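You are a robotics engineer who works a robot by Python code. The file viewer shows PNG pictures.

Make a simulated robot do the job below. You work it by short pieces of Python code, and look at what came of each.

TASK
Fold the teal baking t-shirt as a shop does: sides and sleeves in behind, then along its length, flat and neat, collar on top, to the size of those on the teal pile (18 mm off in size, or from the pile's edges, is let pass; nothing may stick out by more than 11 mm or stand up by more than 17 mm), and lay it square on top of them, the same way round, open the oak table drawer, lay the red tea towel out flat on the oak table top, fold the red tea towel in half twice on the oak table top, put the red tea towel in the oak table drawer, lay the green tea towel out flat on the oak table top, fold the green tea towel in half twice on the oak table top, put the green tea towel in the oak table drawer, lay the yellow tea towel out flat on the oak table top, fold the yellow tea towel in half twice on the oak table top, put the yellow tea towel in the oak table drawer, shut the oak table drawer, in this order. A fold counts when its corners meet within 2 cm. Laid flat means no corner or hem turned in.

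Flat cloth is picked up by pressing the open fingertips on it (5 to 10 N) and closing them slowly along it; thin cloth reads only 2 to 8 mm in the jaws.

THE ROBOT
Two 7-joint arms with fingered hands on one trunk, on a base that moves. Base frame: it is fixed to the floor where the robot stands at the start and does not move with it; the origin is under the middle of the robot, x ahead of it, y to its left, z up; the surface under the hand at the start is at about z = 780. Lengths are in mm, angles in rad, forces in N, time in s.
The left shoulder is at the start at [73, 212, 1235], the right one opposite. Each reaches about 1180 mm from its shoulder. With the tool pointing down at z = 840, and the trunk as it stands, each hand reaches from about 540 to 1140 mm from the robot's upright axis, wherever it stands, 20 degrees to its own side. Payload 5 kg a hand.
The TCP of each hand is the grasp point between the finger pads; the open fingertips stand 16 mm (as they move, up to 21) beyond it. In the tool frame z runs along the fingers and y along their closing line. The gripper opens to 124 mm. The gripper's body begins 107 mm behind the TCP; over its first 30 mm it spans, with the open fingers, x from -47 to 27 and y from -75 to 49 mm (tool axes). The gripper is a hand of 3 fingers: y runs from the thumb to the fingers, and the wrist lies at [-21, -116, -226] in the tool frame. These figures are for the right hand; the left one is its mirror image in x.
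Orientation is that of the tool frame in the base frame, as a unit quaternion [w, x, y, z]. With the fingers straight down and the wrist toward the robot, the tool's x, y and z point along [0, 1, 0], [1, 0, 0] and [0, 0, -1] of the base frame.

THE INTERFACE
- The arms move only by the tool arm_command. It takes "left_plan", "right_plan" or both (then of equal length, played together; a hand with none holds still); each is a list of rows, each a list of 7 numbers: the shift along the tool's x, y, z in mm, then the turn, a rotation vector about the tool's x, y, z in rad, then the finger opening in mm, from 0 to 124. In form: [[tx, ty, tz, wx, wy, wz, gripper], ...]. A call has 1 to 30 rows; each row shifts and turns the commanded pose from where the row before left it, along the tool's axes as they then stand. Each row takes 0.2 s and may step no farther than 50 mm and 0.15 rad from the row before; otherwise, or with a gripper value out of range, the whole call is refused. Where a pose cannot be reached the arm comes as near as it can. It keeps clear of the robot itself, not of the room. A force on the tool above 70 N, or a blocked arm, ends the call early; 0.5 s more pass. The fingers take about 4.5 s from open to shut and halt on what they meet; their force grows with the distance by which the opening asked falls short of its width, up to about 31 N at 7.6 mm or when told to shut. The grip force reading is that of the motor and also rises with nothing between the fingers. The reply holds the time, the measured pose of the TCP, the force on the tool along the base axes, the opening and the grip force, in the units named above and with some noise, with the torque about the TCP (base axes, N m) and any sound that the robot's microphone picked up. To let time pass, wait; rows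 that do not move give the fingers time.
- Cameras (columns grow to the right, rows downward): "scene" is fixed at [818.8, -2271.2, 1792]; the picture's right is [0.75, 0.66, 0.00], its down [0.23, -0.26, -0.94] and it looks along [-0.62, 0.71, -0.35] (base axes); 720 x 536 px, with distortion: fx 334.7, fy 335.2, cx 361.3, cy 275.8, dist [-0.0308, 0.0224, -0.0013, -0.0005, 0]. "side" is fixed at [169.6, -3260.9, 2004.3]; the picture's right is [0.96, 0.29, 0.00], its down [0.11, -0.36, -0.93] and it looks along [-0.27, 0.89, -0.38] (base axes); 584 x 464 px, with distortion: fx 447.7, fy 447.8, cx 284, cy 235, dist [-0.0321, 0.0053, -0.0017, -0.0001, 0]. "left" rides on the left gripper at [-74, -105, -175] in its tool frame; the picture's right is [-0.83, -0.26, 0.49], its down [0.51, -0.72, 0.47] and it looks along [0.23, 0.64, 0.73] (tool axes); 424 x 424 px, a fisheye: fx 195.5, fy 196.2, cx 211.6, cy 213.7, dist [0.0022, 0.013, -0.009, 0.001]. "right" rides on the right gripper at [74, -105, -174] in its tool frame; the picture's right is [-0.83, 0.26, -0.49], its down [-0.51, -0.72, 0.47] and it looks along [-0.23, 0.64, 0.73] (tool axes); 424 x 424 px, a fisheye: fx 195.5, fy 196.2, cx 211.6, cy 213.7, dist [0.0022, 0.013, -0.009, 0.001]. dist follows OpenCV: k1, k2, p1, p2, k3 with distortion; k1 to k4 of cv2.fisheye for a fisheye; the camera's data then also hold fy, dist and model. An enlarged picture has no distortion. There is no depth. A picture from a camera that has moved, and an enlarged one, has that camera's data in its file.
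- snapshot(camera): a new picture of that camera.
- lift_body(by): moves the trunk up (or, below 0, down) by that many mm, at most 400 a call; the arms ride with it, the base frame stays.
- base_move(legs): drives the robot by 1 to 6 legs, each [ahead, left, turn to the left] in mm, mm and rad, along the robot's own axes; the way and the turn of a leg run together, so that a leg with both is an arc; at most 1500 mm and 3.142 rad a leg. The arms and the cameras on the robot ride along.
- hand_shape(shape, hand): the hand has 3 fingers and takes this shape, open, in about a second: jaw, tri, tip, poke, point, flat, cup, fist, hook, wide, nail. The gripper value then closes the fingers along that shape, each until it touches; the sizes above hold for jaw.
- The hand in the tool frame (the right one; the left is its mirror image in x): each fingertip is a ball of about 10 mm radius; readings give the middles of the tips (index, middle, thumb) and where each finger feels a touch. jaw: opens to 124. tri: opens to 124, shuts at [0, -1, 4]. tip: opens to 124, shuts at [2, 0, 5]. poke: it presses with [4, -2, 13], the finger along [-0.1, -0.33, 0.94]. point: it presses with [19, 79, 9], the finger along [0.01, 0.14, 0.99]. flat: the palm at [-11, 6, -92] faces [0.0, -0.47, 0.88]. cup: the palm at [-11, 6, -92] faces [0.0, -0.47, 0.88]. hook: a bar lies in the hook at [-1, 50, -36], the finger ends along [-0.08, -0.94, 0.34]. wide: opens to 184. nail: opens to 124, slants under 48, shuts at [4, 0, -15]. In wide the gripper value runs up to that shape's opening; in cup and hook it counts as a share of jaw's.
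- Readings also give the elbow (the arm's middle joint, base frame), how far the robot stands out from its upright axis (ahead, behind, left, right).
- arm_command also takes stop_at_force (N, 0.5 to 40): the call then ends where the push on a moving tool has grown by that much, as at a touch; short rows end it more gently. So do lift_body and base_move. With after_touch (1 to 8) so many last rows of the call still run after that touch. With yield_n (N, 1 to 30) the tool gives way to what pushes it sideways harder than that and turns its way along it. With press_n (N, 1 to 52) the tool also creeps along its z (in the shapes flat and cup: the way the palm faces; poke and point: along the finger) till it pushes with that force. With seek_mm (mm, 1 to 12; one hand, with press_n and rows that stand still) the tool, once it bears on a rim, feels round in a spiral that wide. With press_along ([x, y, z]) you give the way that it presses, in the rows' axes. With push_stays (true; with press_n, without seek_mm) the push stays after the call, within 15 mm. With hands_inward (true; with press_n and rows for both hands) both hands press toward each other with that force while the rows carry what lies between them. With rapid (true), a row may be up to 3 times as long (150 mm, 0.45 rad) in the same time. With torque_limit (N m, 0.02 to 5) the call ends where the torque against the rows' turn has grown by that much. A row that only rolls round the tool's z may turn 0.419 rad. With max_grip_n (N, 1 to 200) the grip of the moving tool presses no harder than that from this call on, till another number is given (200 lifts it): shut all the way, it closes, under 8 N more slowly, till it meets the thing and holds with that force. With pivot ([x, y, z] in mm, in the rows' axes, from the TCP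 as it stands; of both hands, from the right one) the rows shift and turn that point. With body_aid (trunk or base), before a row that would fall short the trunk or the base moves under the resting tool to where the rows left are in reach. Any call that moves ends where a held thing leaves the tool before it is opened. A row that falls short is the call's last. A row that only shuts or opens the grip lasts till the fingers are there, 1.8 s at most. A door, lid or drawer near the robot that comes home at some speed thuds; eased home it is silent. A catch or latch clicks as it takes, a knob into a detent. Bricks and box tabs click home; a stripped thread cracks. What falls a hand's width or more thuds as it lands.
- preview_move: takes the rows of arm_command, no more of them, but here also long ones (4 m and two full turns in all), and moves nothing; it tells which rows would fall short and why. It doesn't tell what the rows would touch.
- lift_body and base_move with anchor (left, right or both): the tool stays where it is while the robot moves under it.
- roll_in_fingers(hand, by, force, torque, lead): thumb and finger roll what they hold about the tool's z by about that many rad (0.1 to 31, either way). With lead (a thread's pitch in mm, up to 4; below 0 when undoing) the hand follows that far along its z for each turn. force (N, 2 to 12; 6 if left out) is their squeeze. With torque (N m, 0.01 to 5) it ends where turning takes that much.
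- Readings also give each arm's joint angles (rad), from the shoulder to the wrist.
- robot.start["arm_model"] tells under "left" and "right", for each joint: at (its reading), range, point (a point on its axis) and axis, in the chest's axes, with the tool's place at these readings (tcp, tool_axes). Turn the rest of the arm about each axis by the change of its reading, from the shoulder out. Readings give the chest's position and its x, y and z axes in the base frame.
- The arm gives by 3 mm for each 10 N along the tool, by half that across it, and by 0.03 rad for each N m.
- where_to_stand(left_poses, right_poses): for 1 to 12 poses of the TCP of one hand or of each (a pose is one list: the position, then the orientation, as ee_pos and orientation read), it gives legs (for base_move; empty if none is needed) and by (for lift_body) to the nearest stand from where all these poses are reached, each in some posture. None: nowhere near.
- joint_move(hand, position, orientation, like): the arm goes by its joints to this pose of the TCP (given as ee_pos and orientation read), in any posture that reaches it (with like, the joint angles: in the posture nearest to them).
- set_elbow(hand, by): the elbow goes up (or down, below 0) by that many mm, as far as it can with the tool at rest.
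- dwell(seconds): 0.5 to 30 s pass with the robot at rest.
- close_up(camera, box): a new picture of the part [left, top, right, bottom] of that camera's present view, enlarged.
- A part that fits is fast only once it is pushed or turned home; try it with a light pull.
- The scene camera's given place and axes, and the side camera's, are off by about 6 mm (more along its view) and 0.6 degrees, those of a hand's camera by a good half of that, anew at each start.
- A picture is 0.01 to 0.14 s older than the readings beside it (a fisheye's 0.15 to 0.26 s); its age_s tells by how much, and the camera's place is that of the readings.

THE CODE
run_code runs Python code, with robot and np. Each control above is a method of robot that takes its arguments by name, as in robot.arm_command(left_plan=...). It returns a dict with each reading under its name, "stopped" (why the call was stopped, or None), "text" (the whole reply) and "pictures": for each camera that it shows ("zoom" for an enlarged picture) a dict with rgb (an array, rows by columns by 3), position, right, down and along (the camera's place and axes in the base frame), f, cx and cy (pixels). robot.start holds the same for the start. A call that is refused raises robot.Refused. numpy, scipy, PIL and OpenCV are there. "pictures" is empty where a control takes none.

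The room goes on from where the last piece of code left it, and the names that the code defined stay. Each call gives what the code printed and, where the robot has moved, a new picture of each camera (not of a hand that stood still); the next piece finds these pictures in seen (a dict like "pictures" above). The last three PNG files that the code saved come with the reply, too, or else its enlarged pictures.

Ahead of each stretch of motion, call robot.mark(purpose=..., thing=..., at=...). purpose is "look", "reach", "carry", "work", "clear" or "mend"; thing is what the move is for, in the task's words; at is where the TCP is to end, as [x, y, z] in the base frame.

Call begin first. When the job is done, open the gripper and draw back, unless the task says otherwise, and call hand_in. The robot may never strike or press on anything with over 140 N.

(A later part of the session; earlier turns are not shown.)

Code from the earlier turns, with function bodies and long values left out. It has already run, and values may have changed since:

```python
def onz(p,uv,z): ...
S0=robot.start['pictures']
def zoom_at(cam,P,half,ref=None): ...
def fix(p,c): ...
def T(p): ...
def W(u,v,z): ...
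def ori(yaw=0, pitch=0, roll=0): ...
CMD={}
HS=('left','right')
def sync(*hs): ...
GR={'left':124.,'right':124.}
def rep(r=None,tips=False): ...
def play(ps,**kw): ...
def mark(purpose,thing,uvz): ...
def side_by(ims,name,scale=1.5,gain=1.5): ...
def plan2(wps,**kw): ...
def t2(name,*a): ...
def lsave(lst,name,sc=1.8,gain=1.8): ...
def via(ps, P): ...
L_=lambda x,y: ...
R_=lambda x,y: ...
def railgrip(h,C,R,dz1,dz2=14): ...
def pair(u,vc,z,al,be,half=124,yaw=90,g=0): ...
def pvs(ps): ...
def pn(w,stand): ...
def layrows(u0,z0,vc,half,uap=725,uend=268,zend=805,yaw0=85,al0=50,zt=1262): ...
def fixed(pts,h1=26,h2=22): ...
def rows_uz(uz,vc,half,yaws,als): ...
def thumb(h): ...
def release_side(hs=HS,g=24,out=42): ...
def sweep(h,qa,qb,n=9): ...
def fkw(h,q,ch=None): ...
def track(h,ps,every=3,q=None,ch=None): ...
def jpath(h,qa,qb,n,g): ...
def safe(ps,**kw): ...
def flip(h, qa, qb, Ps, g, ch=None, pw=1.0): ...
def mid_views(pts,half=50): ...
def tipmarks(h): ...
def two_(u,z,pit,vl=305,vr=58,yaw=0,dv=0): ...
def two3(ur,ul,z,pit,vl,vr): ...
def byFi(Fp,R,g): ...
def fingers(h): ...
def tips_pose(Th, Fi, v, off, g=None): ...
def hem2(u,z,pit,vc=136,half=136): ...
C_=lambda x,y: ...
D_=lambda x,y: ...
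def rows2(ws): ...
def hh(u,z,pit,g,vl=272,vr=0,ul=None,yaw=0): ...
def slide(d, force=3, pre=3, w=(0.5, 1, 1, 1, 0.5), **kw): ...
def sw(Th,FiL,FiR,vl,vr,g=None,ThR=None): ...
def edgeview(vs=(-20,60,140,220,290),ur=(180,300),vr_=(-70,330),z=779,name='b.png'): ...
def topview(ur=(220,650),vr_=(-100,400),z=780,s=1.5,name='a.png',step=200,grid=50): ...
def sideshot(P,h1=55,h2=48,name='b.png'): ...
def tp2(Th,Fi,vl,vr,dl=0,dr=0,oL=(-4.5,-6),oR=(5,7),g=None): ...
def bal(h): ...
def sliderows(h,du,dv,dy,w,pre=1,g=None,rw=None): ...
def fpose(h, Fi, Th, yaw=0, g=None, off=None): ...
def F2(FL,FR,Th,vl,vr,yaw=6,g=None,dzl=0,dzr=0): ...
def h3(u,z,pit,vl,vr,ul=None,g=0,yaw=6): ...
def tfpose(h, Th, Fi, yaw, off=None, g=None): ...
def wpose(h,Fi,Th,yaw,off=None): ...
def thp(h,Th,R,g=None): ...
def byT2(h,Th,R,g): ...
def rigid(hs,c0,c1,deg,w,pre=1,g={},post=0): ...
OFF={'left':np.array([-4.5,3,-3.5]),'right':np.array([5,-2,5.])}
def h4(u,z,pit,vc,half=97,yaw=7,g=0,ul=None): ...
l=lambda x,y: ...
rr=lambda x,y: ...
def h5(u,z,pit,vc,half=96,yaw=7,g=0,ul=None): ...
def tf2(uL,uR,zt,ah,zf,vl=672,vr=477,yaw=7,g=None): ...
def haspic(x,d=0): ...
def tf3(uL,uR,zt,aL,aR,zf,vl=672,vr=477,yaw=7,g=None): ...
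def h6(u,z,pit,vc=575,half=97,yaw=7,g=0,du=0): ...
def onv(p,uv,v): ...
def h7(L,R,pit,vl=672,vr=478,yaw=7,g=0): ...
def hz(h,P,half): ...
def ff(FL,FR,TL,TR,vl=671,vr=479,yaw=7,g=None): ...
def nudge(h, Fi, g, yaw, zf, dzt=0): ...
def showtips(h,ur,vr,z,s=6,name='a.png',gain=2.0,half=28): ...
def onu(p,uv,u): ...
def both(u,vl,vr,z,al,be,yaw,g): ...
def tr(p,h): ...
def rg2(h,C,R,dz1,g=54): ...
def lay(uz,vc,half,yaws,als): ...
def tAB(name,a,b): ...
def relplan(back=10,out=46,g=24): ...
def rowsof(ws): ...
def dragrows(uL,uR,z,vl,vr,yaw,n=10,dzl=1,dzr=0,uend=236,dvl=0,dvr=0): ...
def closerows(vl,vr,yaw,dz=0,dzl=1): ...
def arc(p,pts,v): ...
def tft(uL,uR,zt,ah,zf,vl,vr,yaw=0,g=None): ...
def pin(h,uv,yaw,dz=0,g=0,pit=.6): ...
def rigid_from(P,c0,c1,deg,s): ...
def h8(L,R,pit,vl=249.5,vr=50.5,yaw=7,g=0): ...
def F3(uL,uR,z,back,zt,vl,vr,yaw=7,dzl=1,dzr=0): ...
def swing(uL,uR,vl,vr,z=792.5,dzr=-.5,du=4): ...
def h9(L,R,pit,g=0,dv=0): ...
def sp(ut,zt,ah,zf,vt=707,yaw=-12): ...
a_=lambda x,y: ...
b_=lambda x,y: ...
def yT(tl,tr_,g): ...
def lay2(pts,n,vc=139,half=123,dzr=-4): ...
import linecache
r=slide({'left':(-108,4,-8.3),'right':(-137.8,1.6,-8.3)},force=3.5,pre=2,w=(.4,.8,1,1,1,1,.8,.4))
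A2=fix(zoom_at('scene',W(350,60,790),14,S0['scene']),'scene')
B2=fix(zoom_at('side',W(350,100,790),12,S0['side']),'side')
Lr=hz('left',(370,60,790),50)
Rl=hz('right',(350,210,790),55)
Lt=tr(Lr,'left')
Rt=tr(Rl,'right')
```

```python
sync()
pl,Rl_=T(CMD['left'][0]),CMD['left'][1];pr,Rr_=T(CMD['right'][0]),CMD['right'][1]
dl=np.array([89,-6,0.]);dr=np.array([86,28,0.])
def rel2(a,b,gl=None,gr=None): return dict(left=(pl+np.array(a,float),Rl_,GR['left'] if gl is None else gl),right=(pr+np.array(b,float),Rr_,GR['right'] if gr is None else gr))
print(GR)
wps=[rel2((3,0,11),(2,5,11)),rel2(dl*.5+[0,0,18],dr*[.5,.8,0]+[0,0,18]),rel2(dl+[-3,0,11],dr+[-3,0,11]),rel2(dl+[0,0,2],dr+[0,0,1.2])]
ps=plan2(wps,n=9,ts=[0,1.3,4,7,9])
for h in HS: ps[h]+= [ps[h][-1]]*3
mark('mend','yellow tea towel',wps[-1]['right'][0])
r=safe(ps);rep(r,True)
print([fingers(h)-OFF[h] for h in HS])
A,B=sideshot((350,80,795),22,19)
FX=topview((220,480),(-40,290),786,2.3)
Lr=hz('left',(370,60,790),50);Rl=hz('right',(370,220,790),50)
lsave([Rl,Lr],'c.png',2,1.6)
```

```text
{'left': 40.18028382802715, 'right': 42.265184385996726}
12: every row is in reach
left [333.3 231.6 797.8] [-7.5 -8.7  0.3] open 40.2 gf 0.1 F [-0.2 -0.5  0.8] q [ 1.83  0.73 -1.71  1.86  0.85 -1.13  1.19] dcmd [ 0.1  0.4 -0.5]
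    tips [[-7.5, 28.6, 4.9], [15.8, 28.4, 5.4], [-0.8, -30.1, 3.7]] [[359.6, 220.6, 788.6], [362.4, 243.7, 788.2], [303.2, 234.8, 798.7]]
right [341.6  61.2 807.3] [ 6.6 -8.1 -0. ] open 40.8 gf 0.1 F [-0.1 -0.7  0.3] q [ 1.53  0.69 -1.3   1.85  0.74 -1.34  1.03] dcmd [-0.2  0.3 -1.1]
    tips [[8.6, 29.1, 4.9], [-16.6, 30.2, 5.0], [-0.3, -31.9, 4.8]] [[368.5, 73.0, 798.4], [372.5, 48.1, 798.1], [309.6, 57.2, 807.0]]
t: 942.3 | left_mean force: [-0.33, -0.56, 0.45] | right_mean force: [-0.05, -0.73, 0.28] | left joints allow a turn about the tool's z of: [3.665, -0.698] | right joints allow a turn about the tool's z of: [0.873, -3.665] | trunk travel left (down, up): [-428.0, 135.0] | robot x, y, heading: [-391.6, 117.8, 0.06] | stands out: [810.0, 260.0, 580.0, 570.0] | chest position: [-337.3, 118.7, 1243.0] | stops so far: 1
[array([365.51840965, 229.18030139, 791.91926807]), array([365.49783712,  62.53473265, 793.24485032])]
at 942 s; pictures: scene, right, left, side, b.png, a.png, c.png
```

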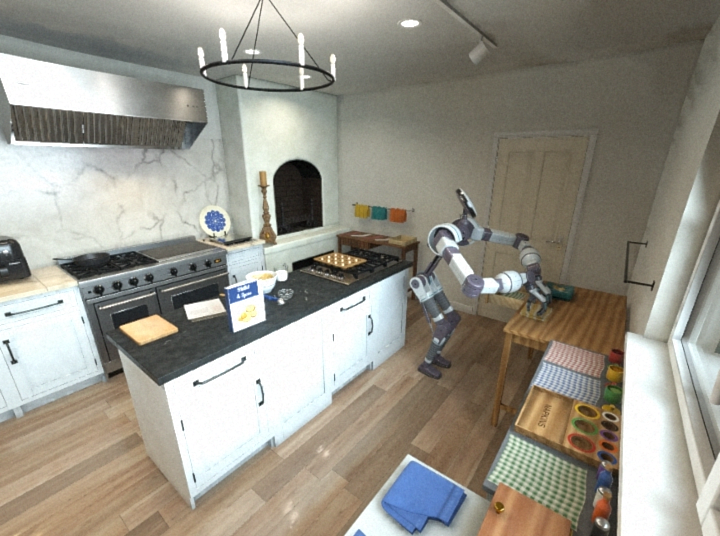

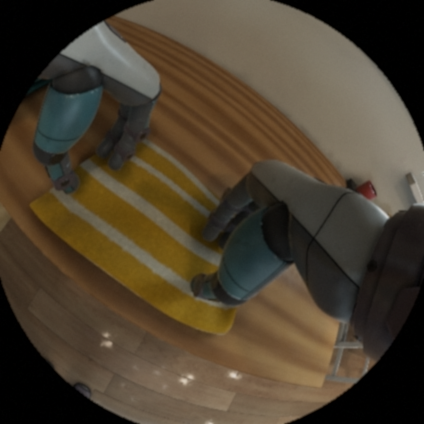

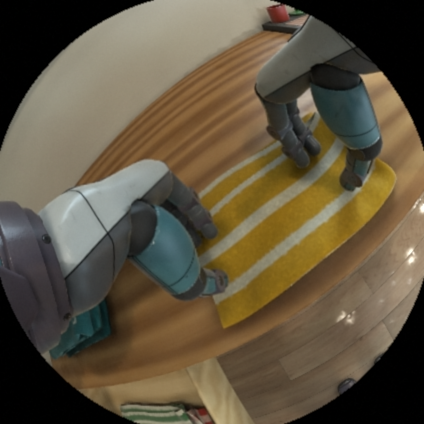

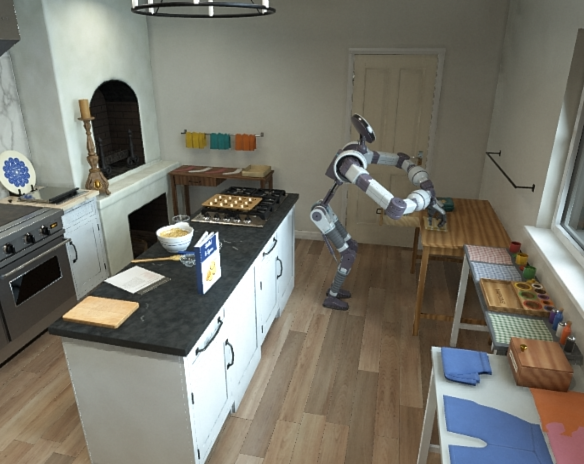

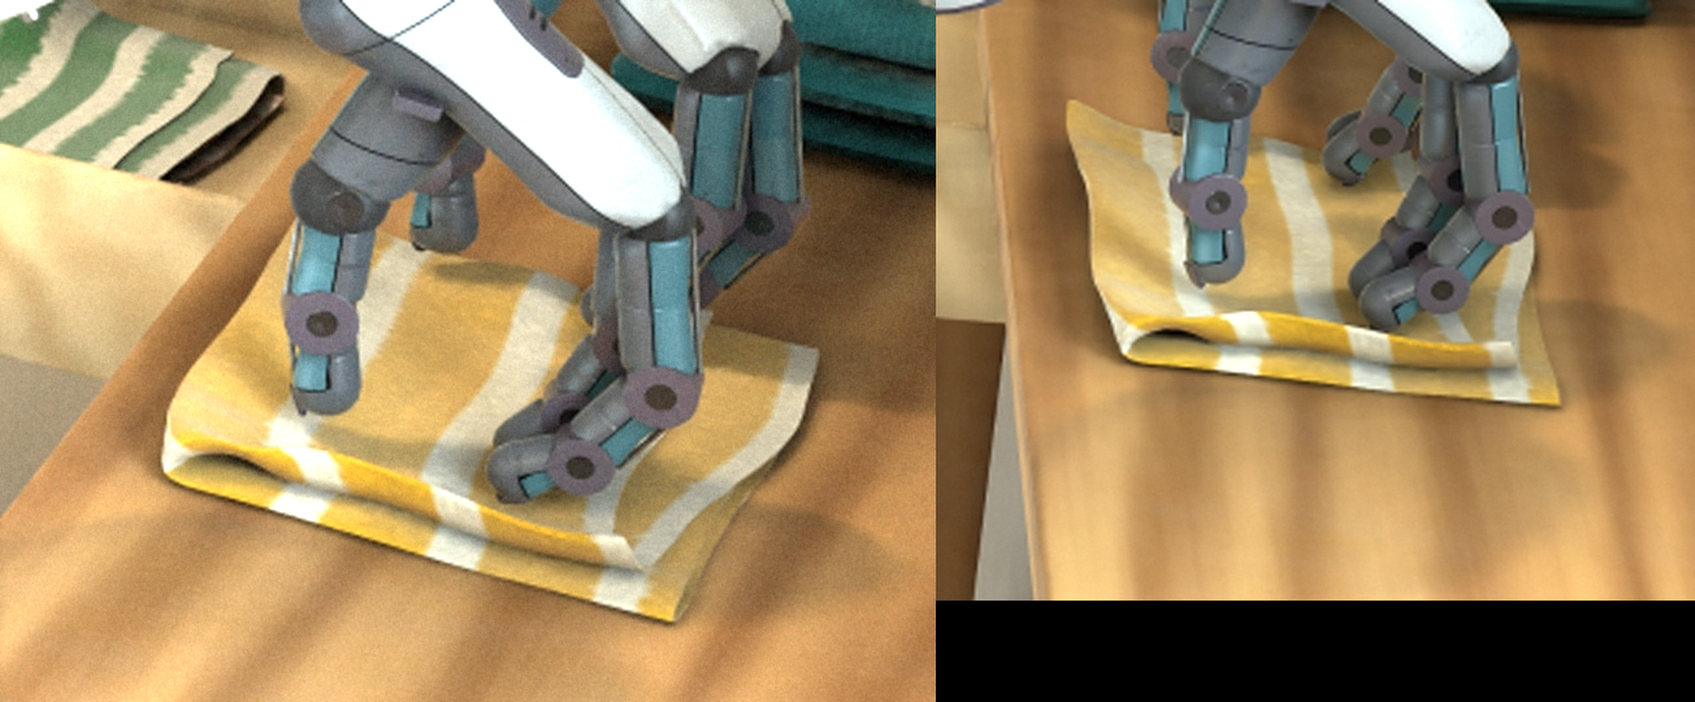

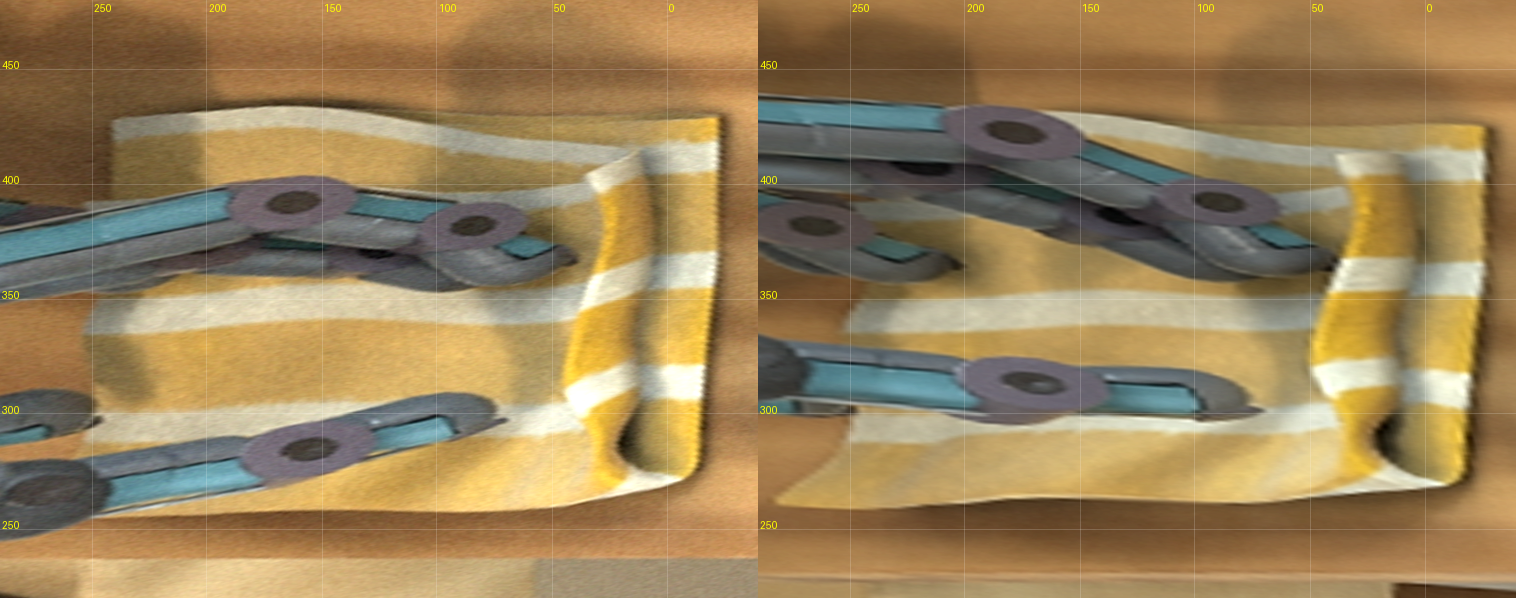

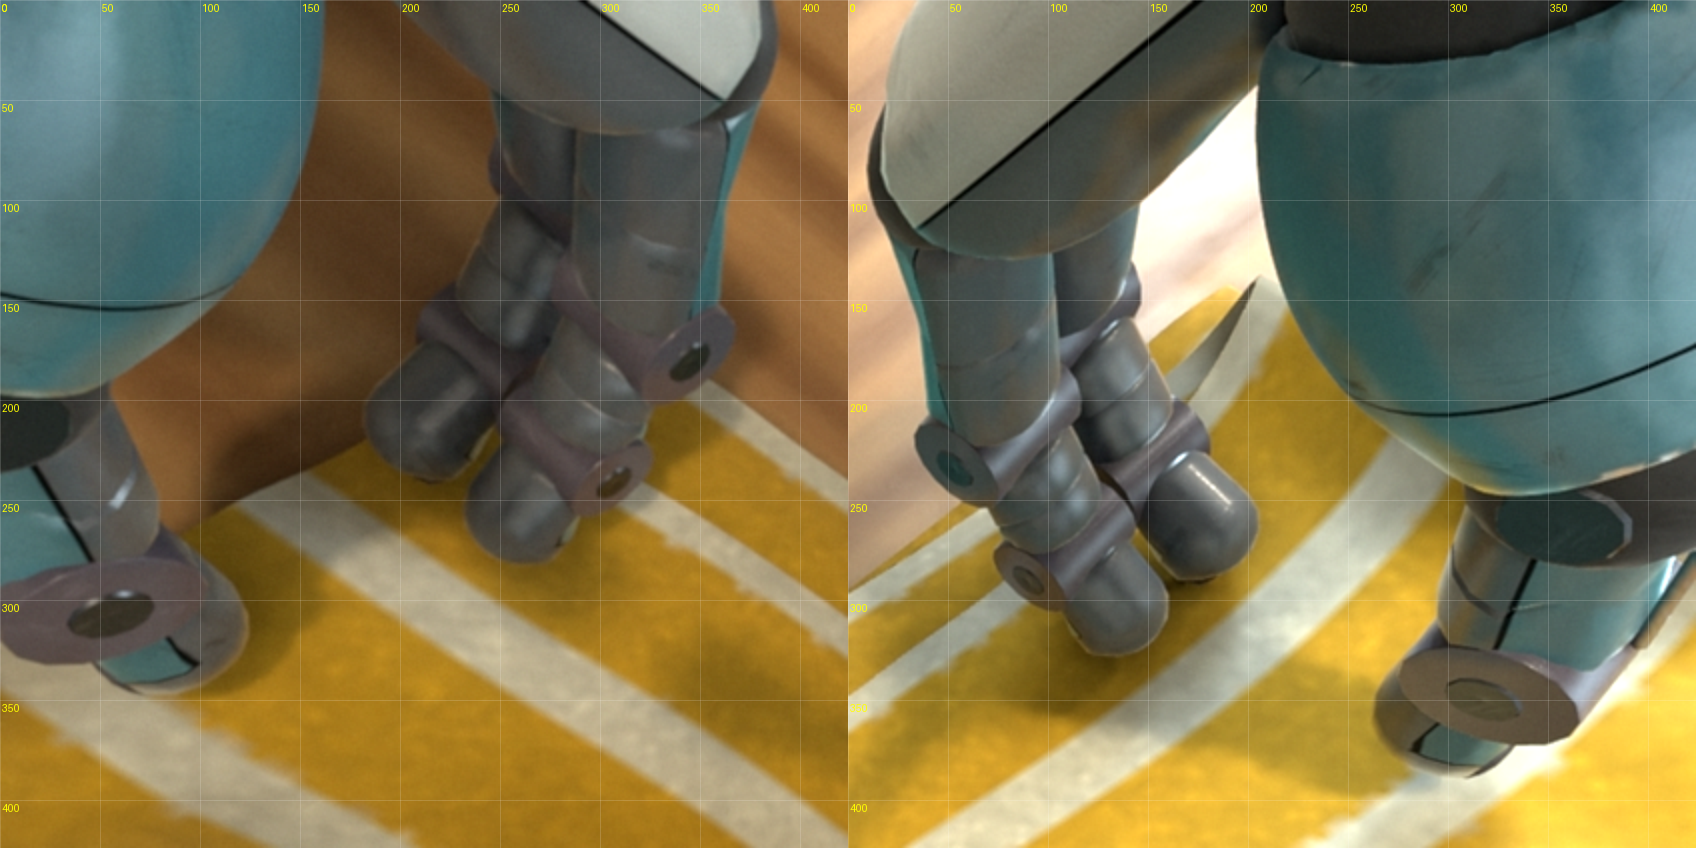

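```python
def stroke(a,b,n=4,still=2):
    ps={}
    for h,d in(('left',a),('right',b)):
        p,R=CMD[h];ps[h]=[(p+W(*(np.array(d,float)*x)),R,GR[h]) for x in np.arange(1,n+1)/n];ps[h]+=[ps[h][-1]]*still
    return play(ps)
print(W(0,0,0))
mark('mend','yellow tea towel',(376,61,807))
r=stroke((16,0,.3),(16,0,-.2));rep(r,True)
A,B=sideshot((350,80,795),22,19)
FX=topview((220,480),(-40,290),786,2.3)
Lr=hz('left',(390,60,790),50);Rl=hz('right',(390,220,790),50)
lsave([Rl,Lr],'c.png',2,1.6)
```

```text
[0. 0. 0.]
left [349.1 231.4 798.1] [-7.5 -8.8  0.2] open 40.6 gf 0.0 F [-0.7 -0.7 -0.4] q [ 1.83  0.71 -1.7   1.82  0.87 -1.12  1.16] dcmd [-0.1  0.2 -0.5]
    tips [[-7.8, 29.7, 5.1], [16.6, 29.5, 4.9], [-0.8, -30.1, 3.7]] [[376.4, 219.9, 788.5], [379.5, 244.2, 788.8], [319.0, 234.5, 799.0]]
right [357.6  61.3 807.3] [ 6.5 -8.2 -0. ] open 41.4 gf 0.1 F [-0.4 -0.7  0.3] q [ 1.53  0.67 -1.29  1.8   0.75 -1.32  1.  ] dcmd [-0.2  0.4 -0.9]
    tips [[7.6, 30.9, 5.4], [-15.1, 31.1, 4.7], [-0.3, -31.9, 4.8]] [[386.4, 72.2, 797.5], [389.2, 49.7, 798.2], [325.6, 57.4, 807.1]]
t: 943.6 | left_mean force: [-0.5, -0.76, -0.15] | right_mean force: [-0.25, -0.66, 0.35] | left joints allow a turn about the tool's z of: [3.665, -0.698] | right joints allow a turn about the tool's z of: [0.873, -3.665] | trunk travel left (down, up): [-428.0, 135.0] | robot x, y, heading: [-391.6, 117.8, 0.06] | stands out: [820.0, 260.0, 580.0, 570.0] | chest position: [-337.3, 118.7, 1243.0] | stops so far: 1
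at 944 s; pictures: scene, right, left, side, b.png, a.png, c.png
```

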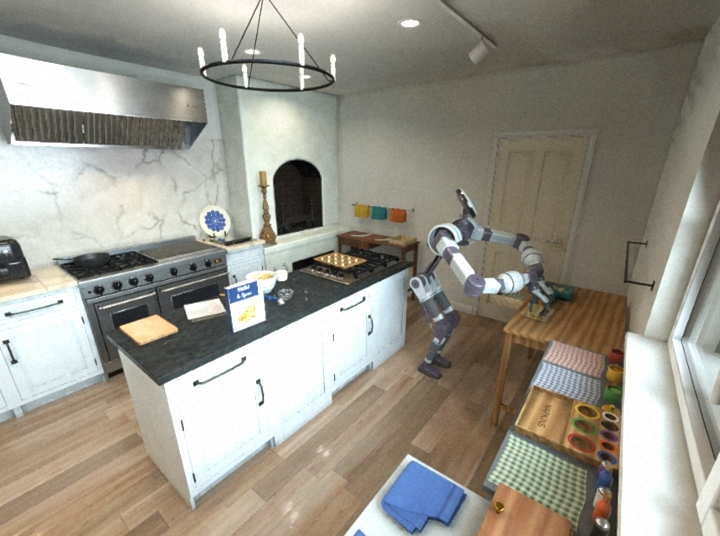

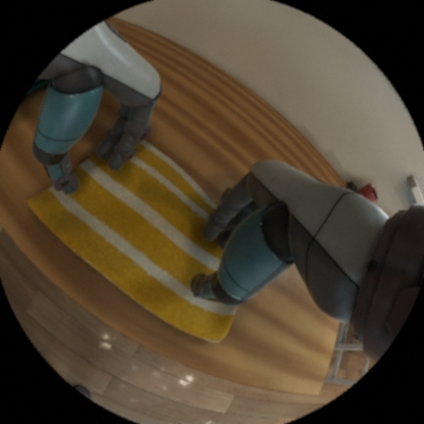

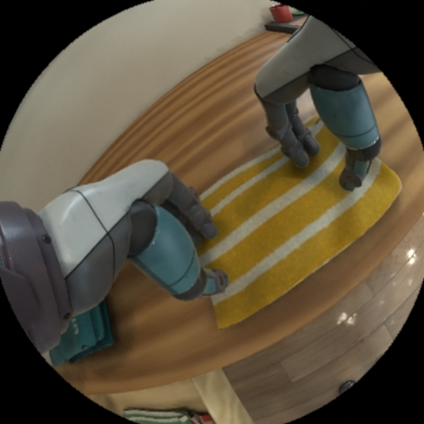

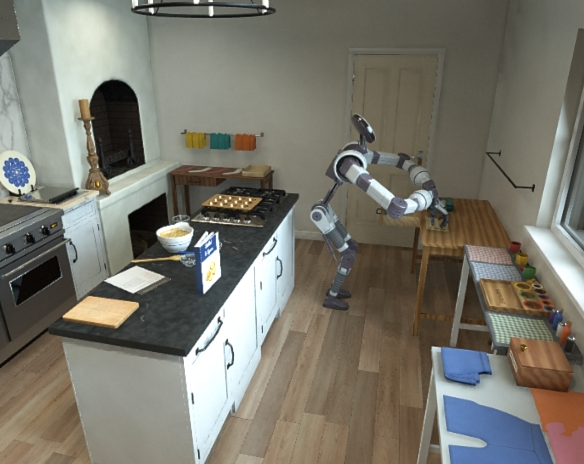

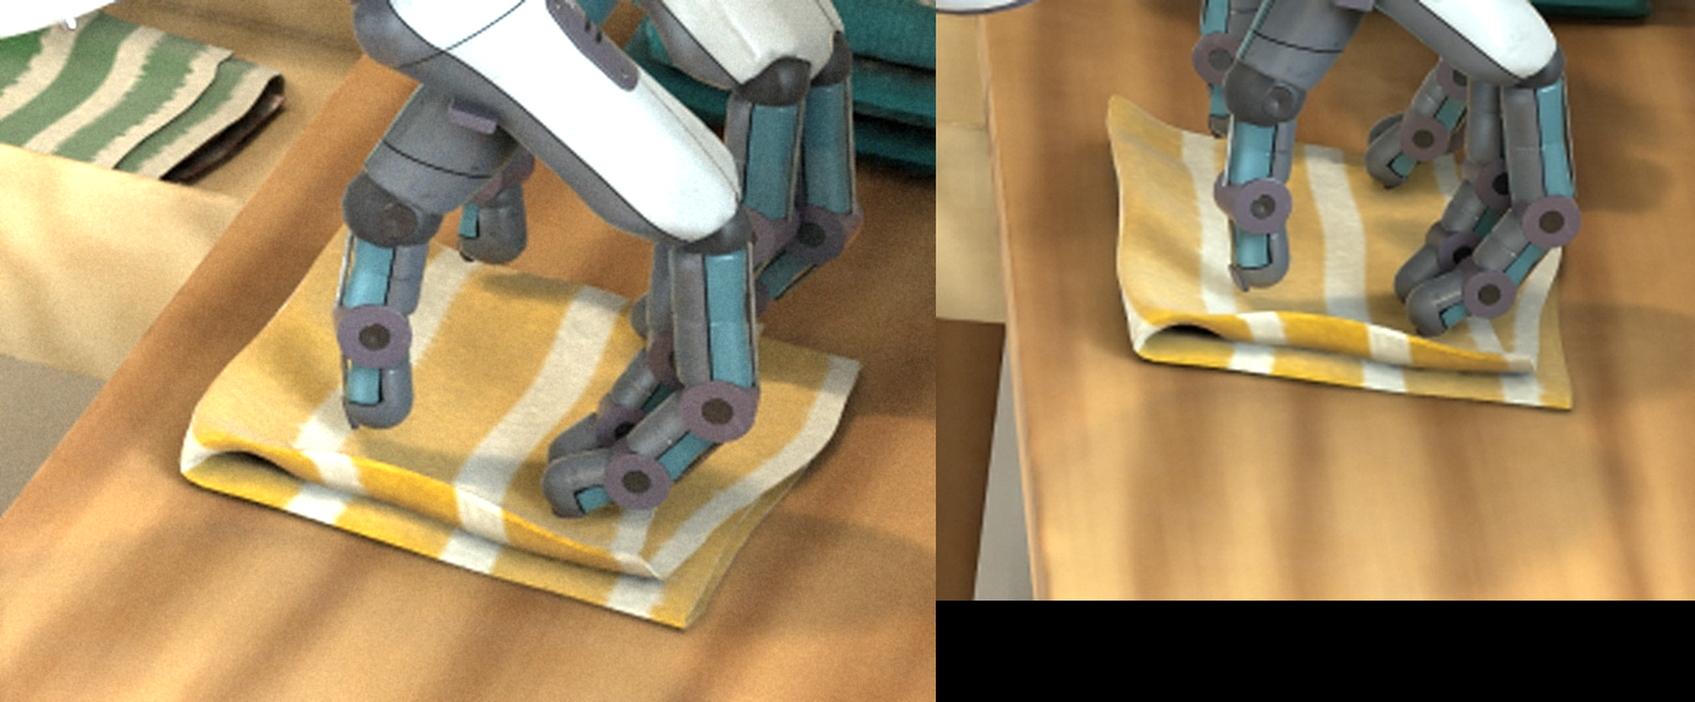

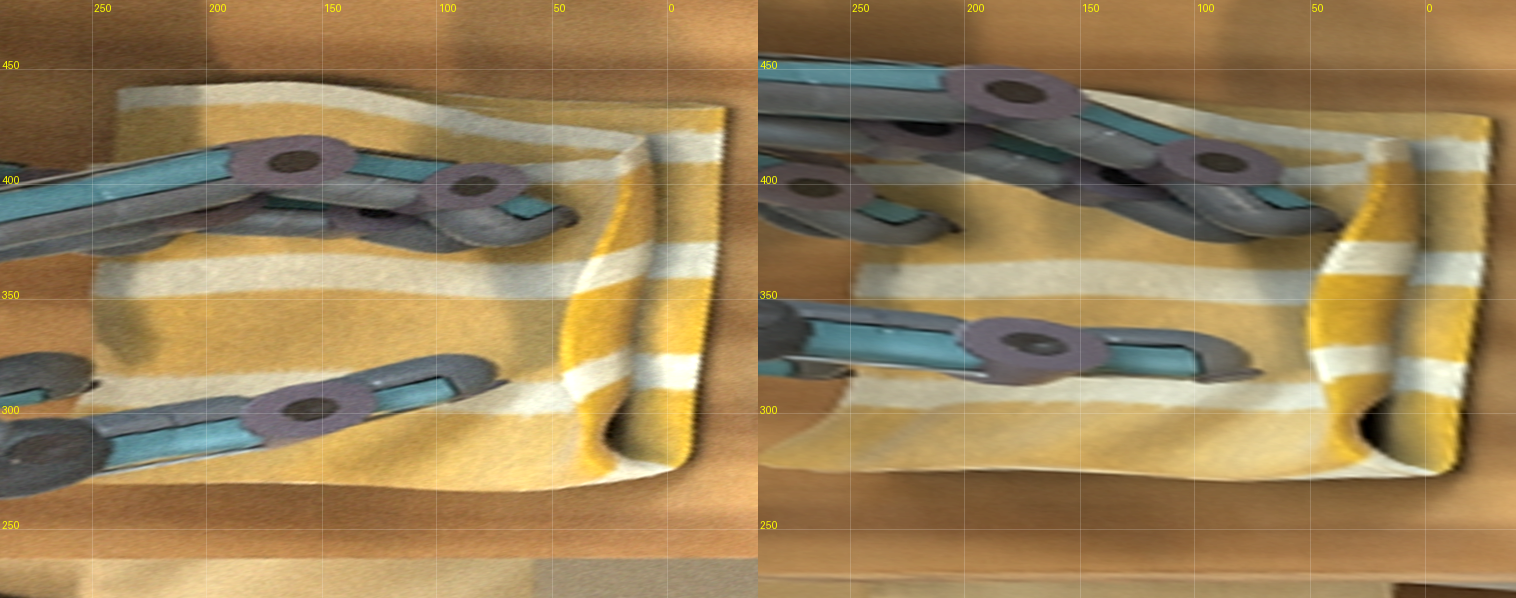

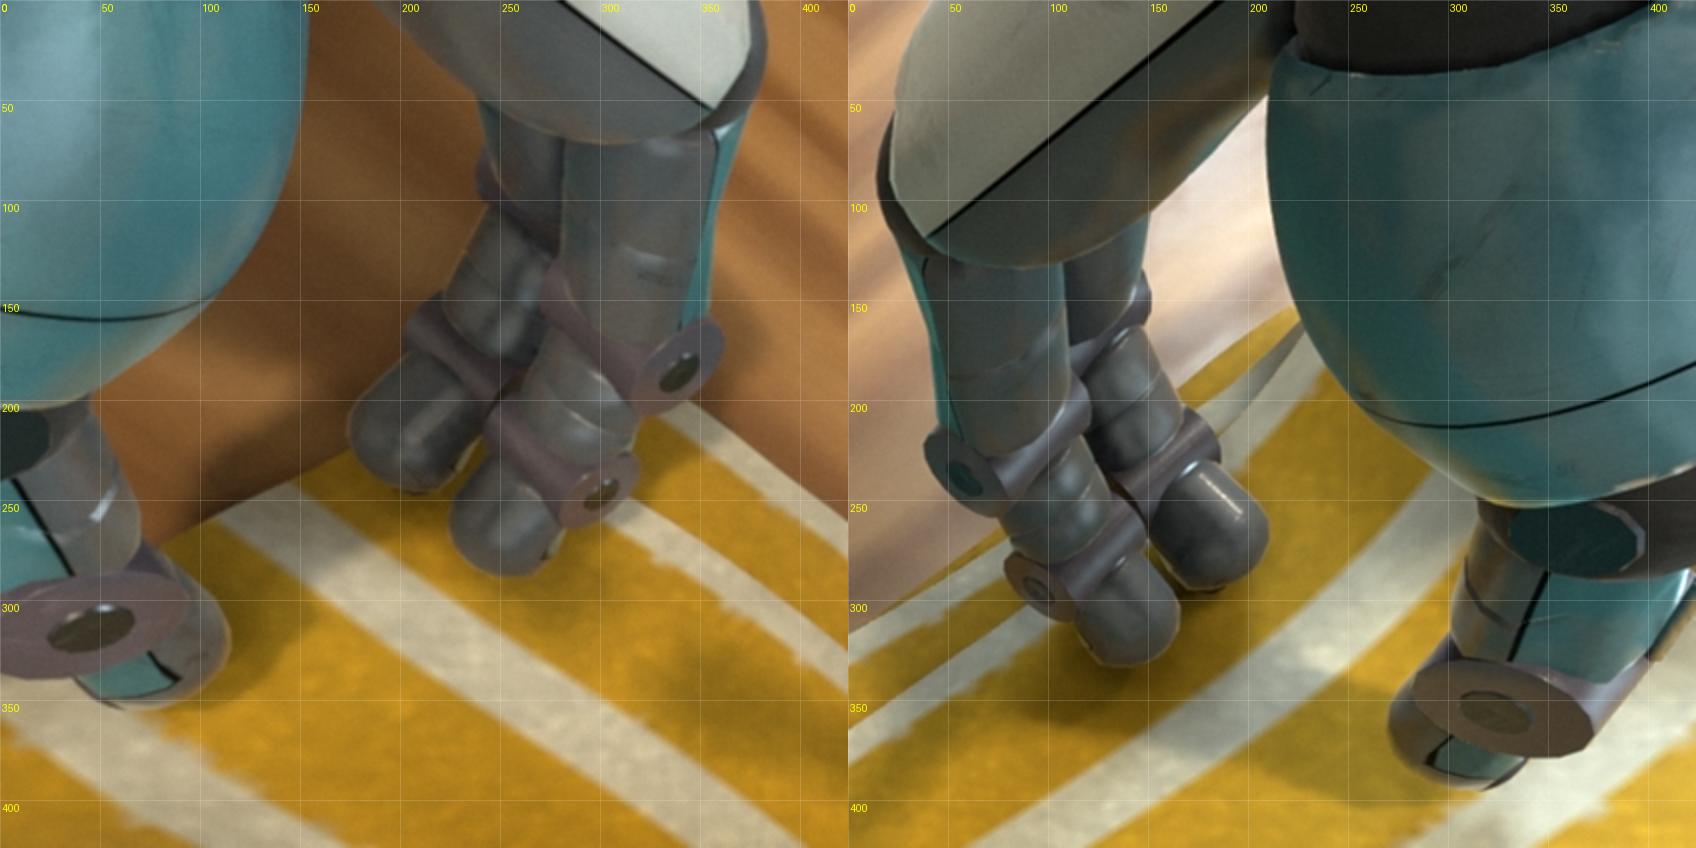

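```python
r=stroke((0,0,.8),(0,0,0),n=1,still=0) if False else None
def stroke2(a,b,n=4,still=2):
    ps={}
    for h,d in(('left',a),('right',b)):
        p,R=CMD[h];ps[h]=[(p+W(d[0]*x,d[1]*x,d[2]*min(1,x*n)),R,GR[h]) for x in np.arange(1,n+1)/n];ps[h]+=[ps[h][-1]]*still
    return play(ps)
mark('mend','yellow tea towel',(374,61,807))
r=stroke2((16,0,.8),(16,0,0.));rep(r,True)
A,B=sideshot((370,80,795),22,19)
FX=topview((240,500),(-40,290),786,2.3)
Lr=hz('left',(405,60,790),50);Rl=hz('right',(405,220,790),50)
lsave([Rl,Lr],'c.png',2,1.6)
```

```text
left [364.9 231.7 798.1] [-7.3 -8.8  0.2] open 40.6 gf 0.1 F [-0.9 -0.3 -0.6] q [ 1.84  0.7  -1.71  1.77  0.89 -1.1   1.14] dcmd [-0.3  0.4 -1.3]
    tips [[-7.8, 29.7, 5.1], [16.6, 29.5, 4.9], [-0.8, -30.1, 3.7]] [[392.2, 220.3, 788.5], [395.2, 244.5, 788.8], [334.7, 234.7, 799.0]]
right [373.1  61.2 806.7] [ 6.6 -8.1 -0. ] open 41.4 gf 0.0 F [-0.6 -0.9  0.5] q [ 1.54  0.65 -1.29  1.76  0.76 -1.31  0.98] dcmd [-0.6  0.3 -1.5]
    tips [[7.9, 29.5, 4.4], [-15.1, 31.1, 4.7], [-0.3, -31.9, 4.8]] [[400.6, 72.3, 798.2], [404.8, 49.6, 797.7], [341.1, 57.2, 806.4]]
t: 944.9 | left_mean force: [-0.77, -0.6, -0.56] | right_mean force: [-0.52, -0.79, 1.1] | left joints allow a turn about the tool's z of: [3.491, -0.873] | right joints allow a turn about the tool's z of: [0.698, -3.665] | trunk travel left (down, up): [-428.0, 135.0] | robot x, y, heading: [-391.6, 117.8, 0.06] | stands out: [840.0, 260.0, 570.0, 560.0] | chest position: [-337.3, 118.6, 1243.2] | stops so far: 1
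at 945 s; pictures: scene, right, left, side, b.png, a.png, c.png
```

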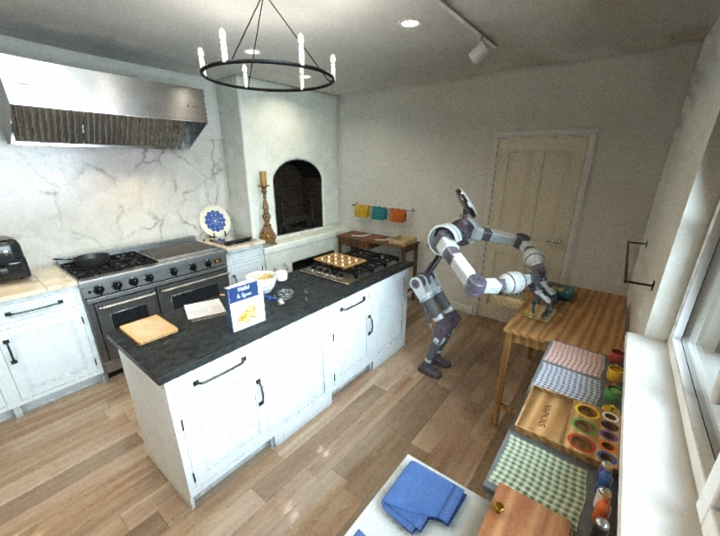

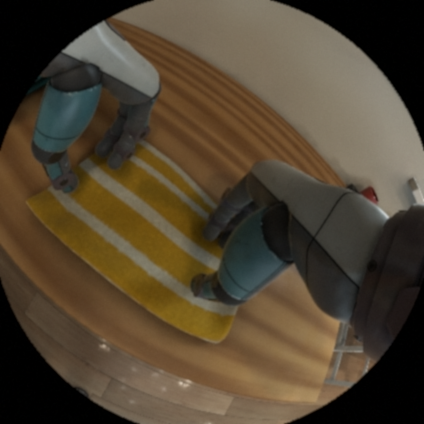

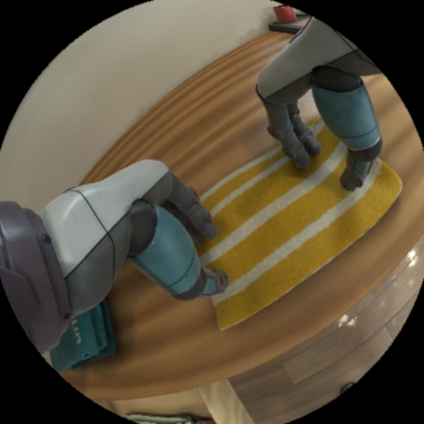

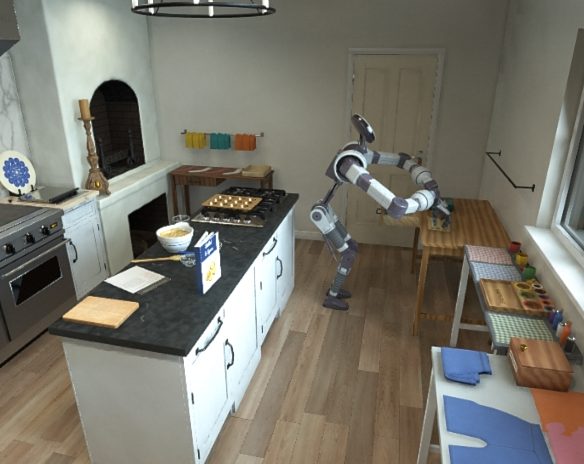

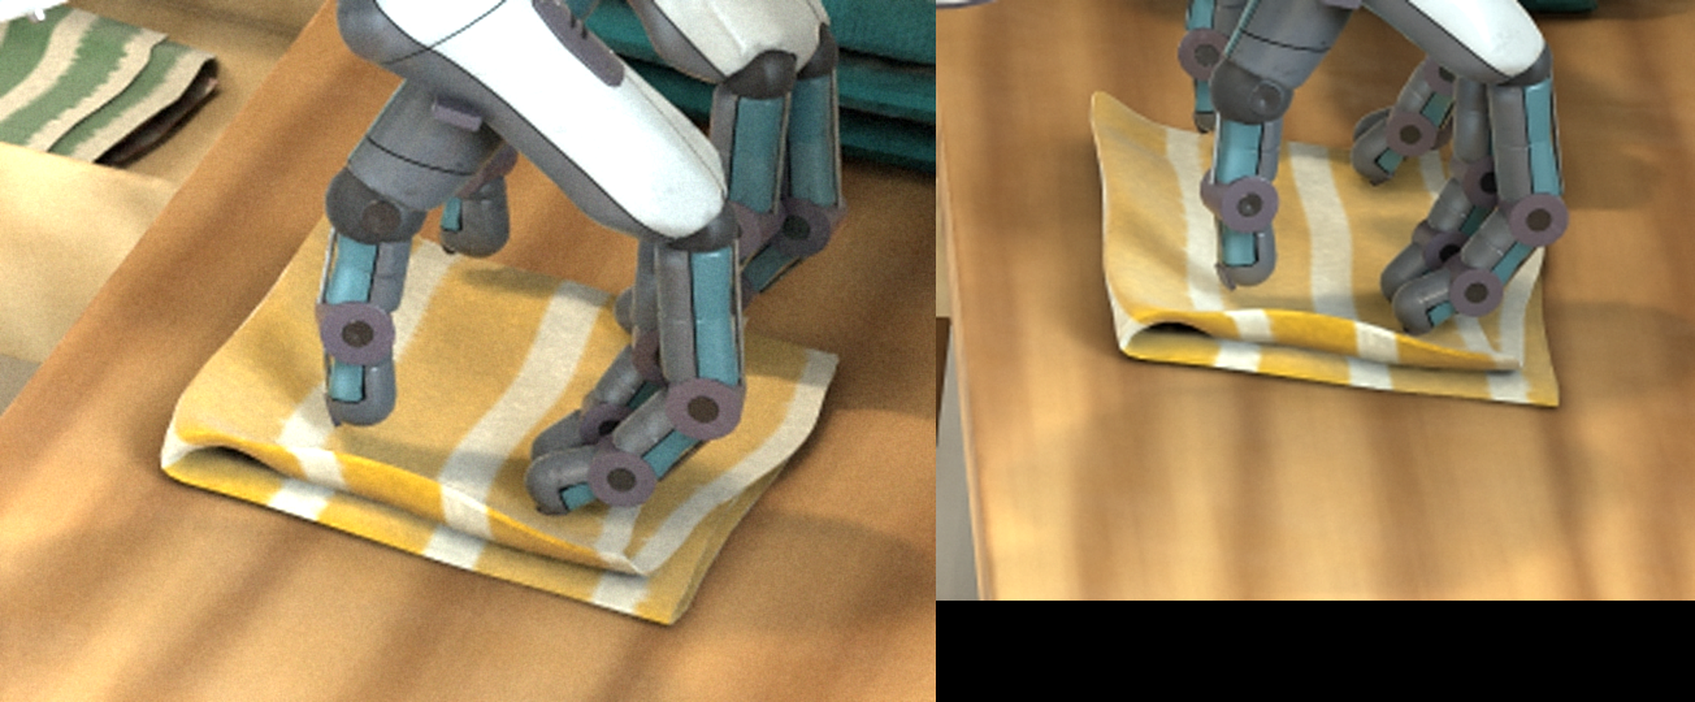

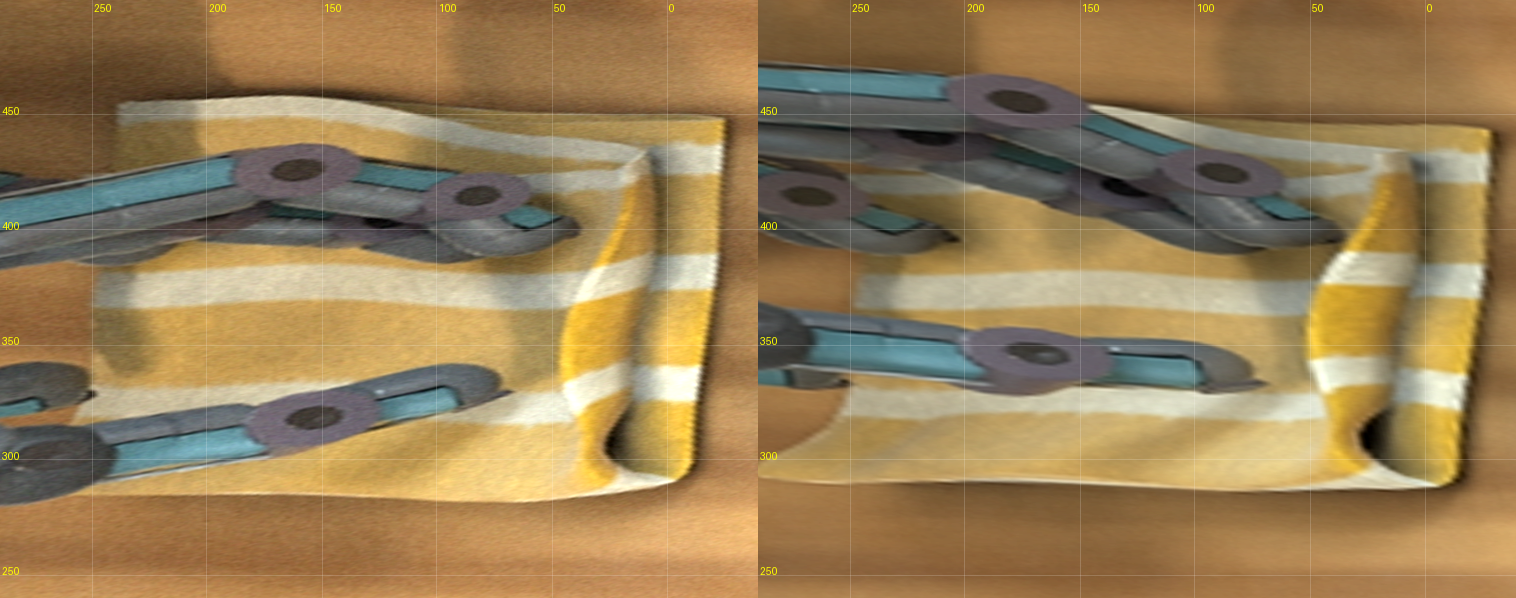

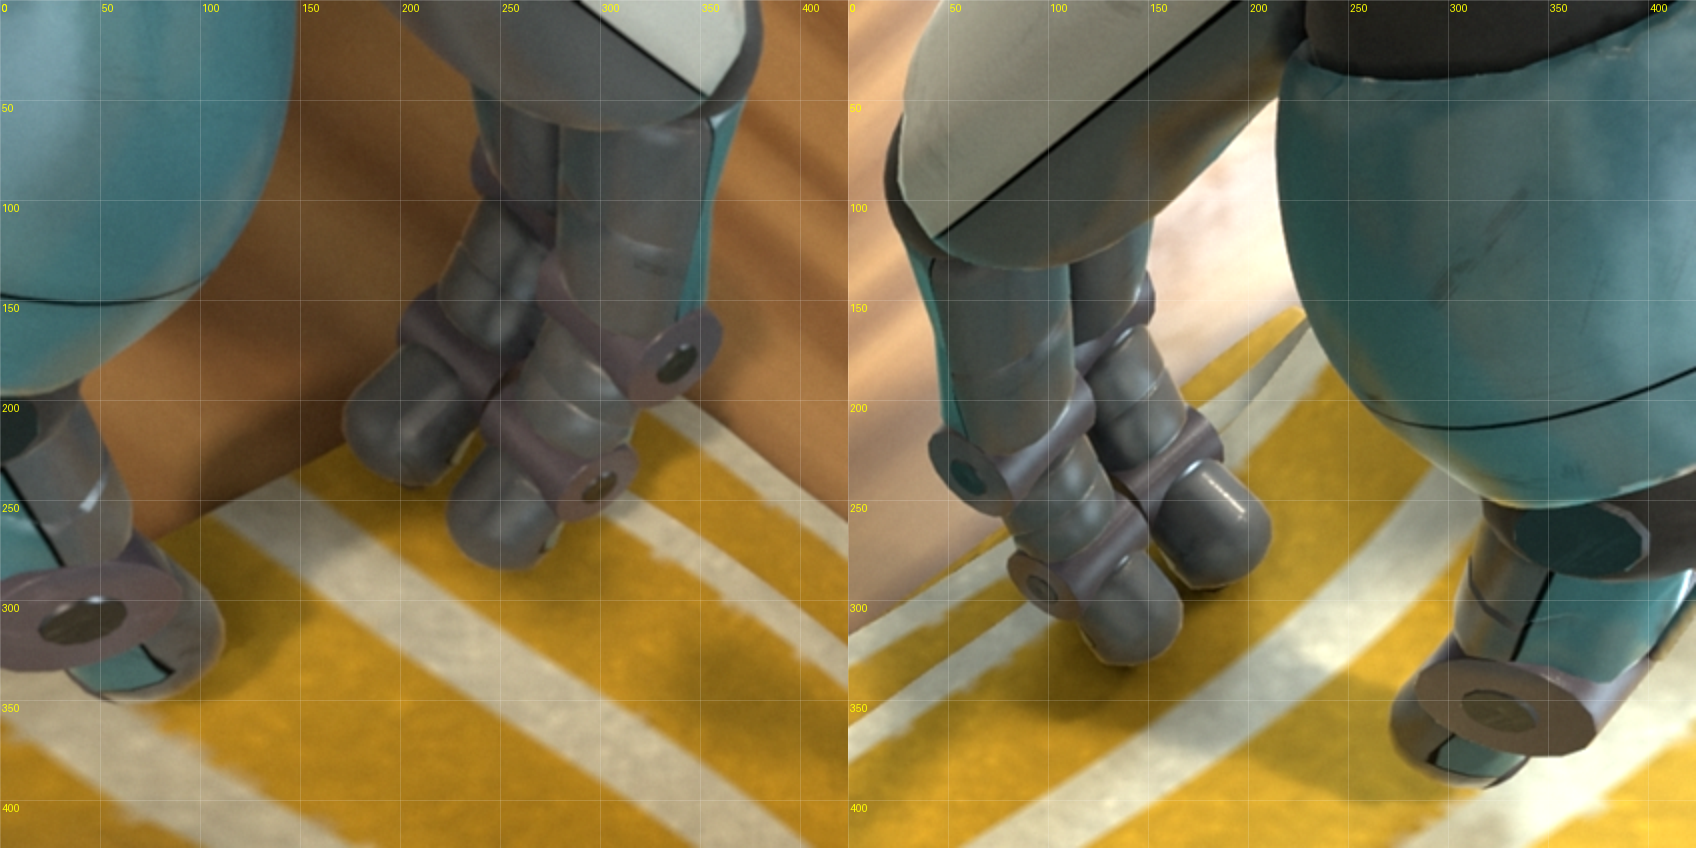

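```python
def ps_pose(Fi,zt,L,yaw):
    # told frame: Fi = finger point on the closing line (u,v,z); zt = thumb centre height; L = tip distance
    pit=np.degrees(np.arcsin((Fi[2]-zt)/L)+1.5/L);R=ori(yaw,pit,0);y=T(R[:,1]);z=T(R[:,2]);g=L-20.5
    return (np.array(Fi,float)-y*(g/2+10)-5*z,R,g)
sync()
pl,Rl_=T(CMD['left'][0]),CMD['left'][1];pr,Rr_=T(CMD['right'][0]),CMD['right'][1]
hl=ps_pose((451-4.5,219+3,793),797,62,-7);hr=ps_pose((446+5,60-2,802),807,62,7)
wps=[rel2((1,0,9),(1,0,9)),dict(left=(hl[0]+[-10,0,6],hl[1],hl[2]),right=(hr[0]+[-10,0,6],hr[1],hr[2])),dict(left=hl,right=hr)]
ps=plan2(wps,n=7,ts=[0,1.5,5,7])
for h in HS: ps[h]+= [ps[h][-1]]*2
mark('mend','yellow tea towel',hr[0])
r=safe(ps);rep(r,True);print([bal(h) for h in HS])
A,B=sideshot((400,80,795),20,17)
FX=topview((260,520),(-40,290),786,2.3)
Lr=hz('left',(440,60,790),40);Rl=hz('right',(440,220,790),40)
lsave([Rl,Lr],'c.png',2,1.6)
```

```text
9: every row is in reach
left [416.1 225.1 799.2] [-7.2 -2.5 -0. ] open 41.1 gf 0.0 F [-0.3 -0.5 -0.7] q [ 1.83  0.66 -1.7   1.69  0.8  -1.02  1.16] dcmd [-0.1 -0.7 -0. ]
    tips [[-7.8, 29.7, 5.1], [16.6, 29.5, 4.9], [0.2, -31.9, 3.6]] [[444.3, 213.6, 792.8], [447.2, 237.9, 793.0], [384.3, 229.3, 797.0]]
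right [421.   54.4 808.4] [ 7.  -3.6  0.2] open 41.4 gf 0.1 F [-0.1 -0.7  0.2] q [ 1.55  0.64 -1.28  1.67  0.72 -1.22  0.94] dcmd [ 0.2  0.1 -0.3]
    tips [[8.3, 30.5, 5.4], [-15.1, 31.1, 4.7], [-0.3, -31.9, 4.8]] [[449.9, 66.3, 801.1], [453.4, 43.2, 801.7], [389.1, 50.2, 805.6]]
t: 946.9 | left_mean force: [-0.48, -0.67, -0.74] | right_mean force: [-0.07, -0.65, 0.19] | left joints allow a turn about the tool's z of: [3.491, -0.873] | right joints allow a turn about the tool's z of: [2.269, -3.491] | trunk travel left (down, up): [-428.0, 135.0] | robot x, y, heading: [-391.7, 117.8, 0.06] | stands out: [890.0, 260.0, 560.0, 560.0] | chest position: [-337.2, 118.6, 1242.6] | stops so far: 1
[(array([-0.096,  0.054, -0.052]), array([-0.5, -0.2,  0.7]), [None, [10.6, 33.5, 16.3], None]), (array([-0.041,  0.113, -0.027]), array([-0.7, -0.2, -0.2]), [[14.2, 36.0, 16.1], None, None])]
at 947 s; pictures: scene, right, left, side, b.png, a.png, c.png
```

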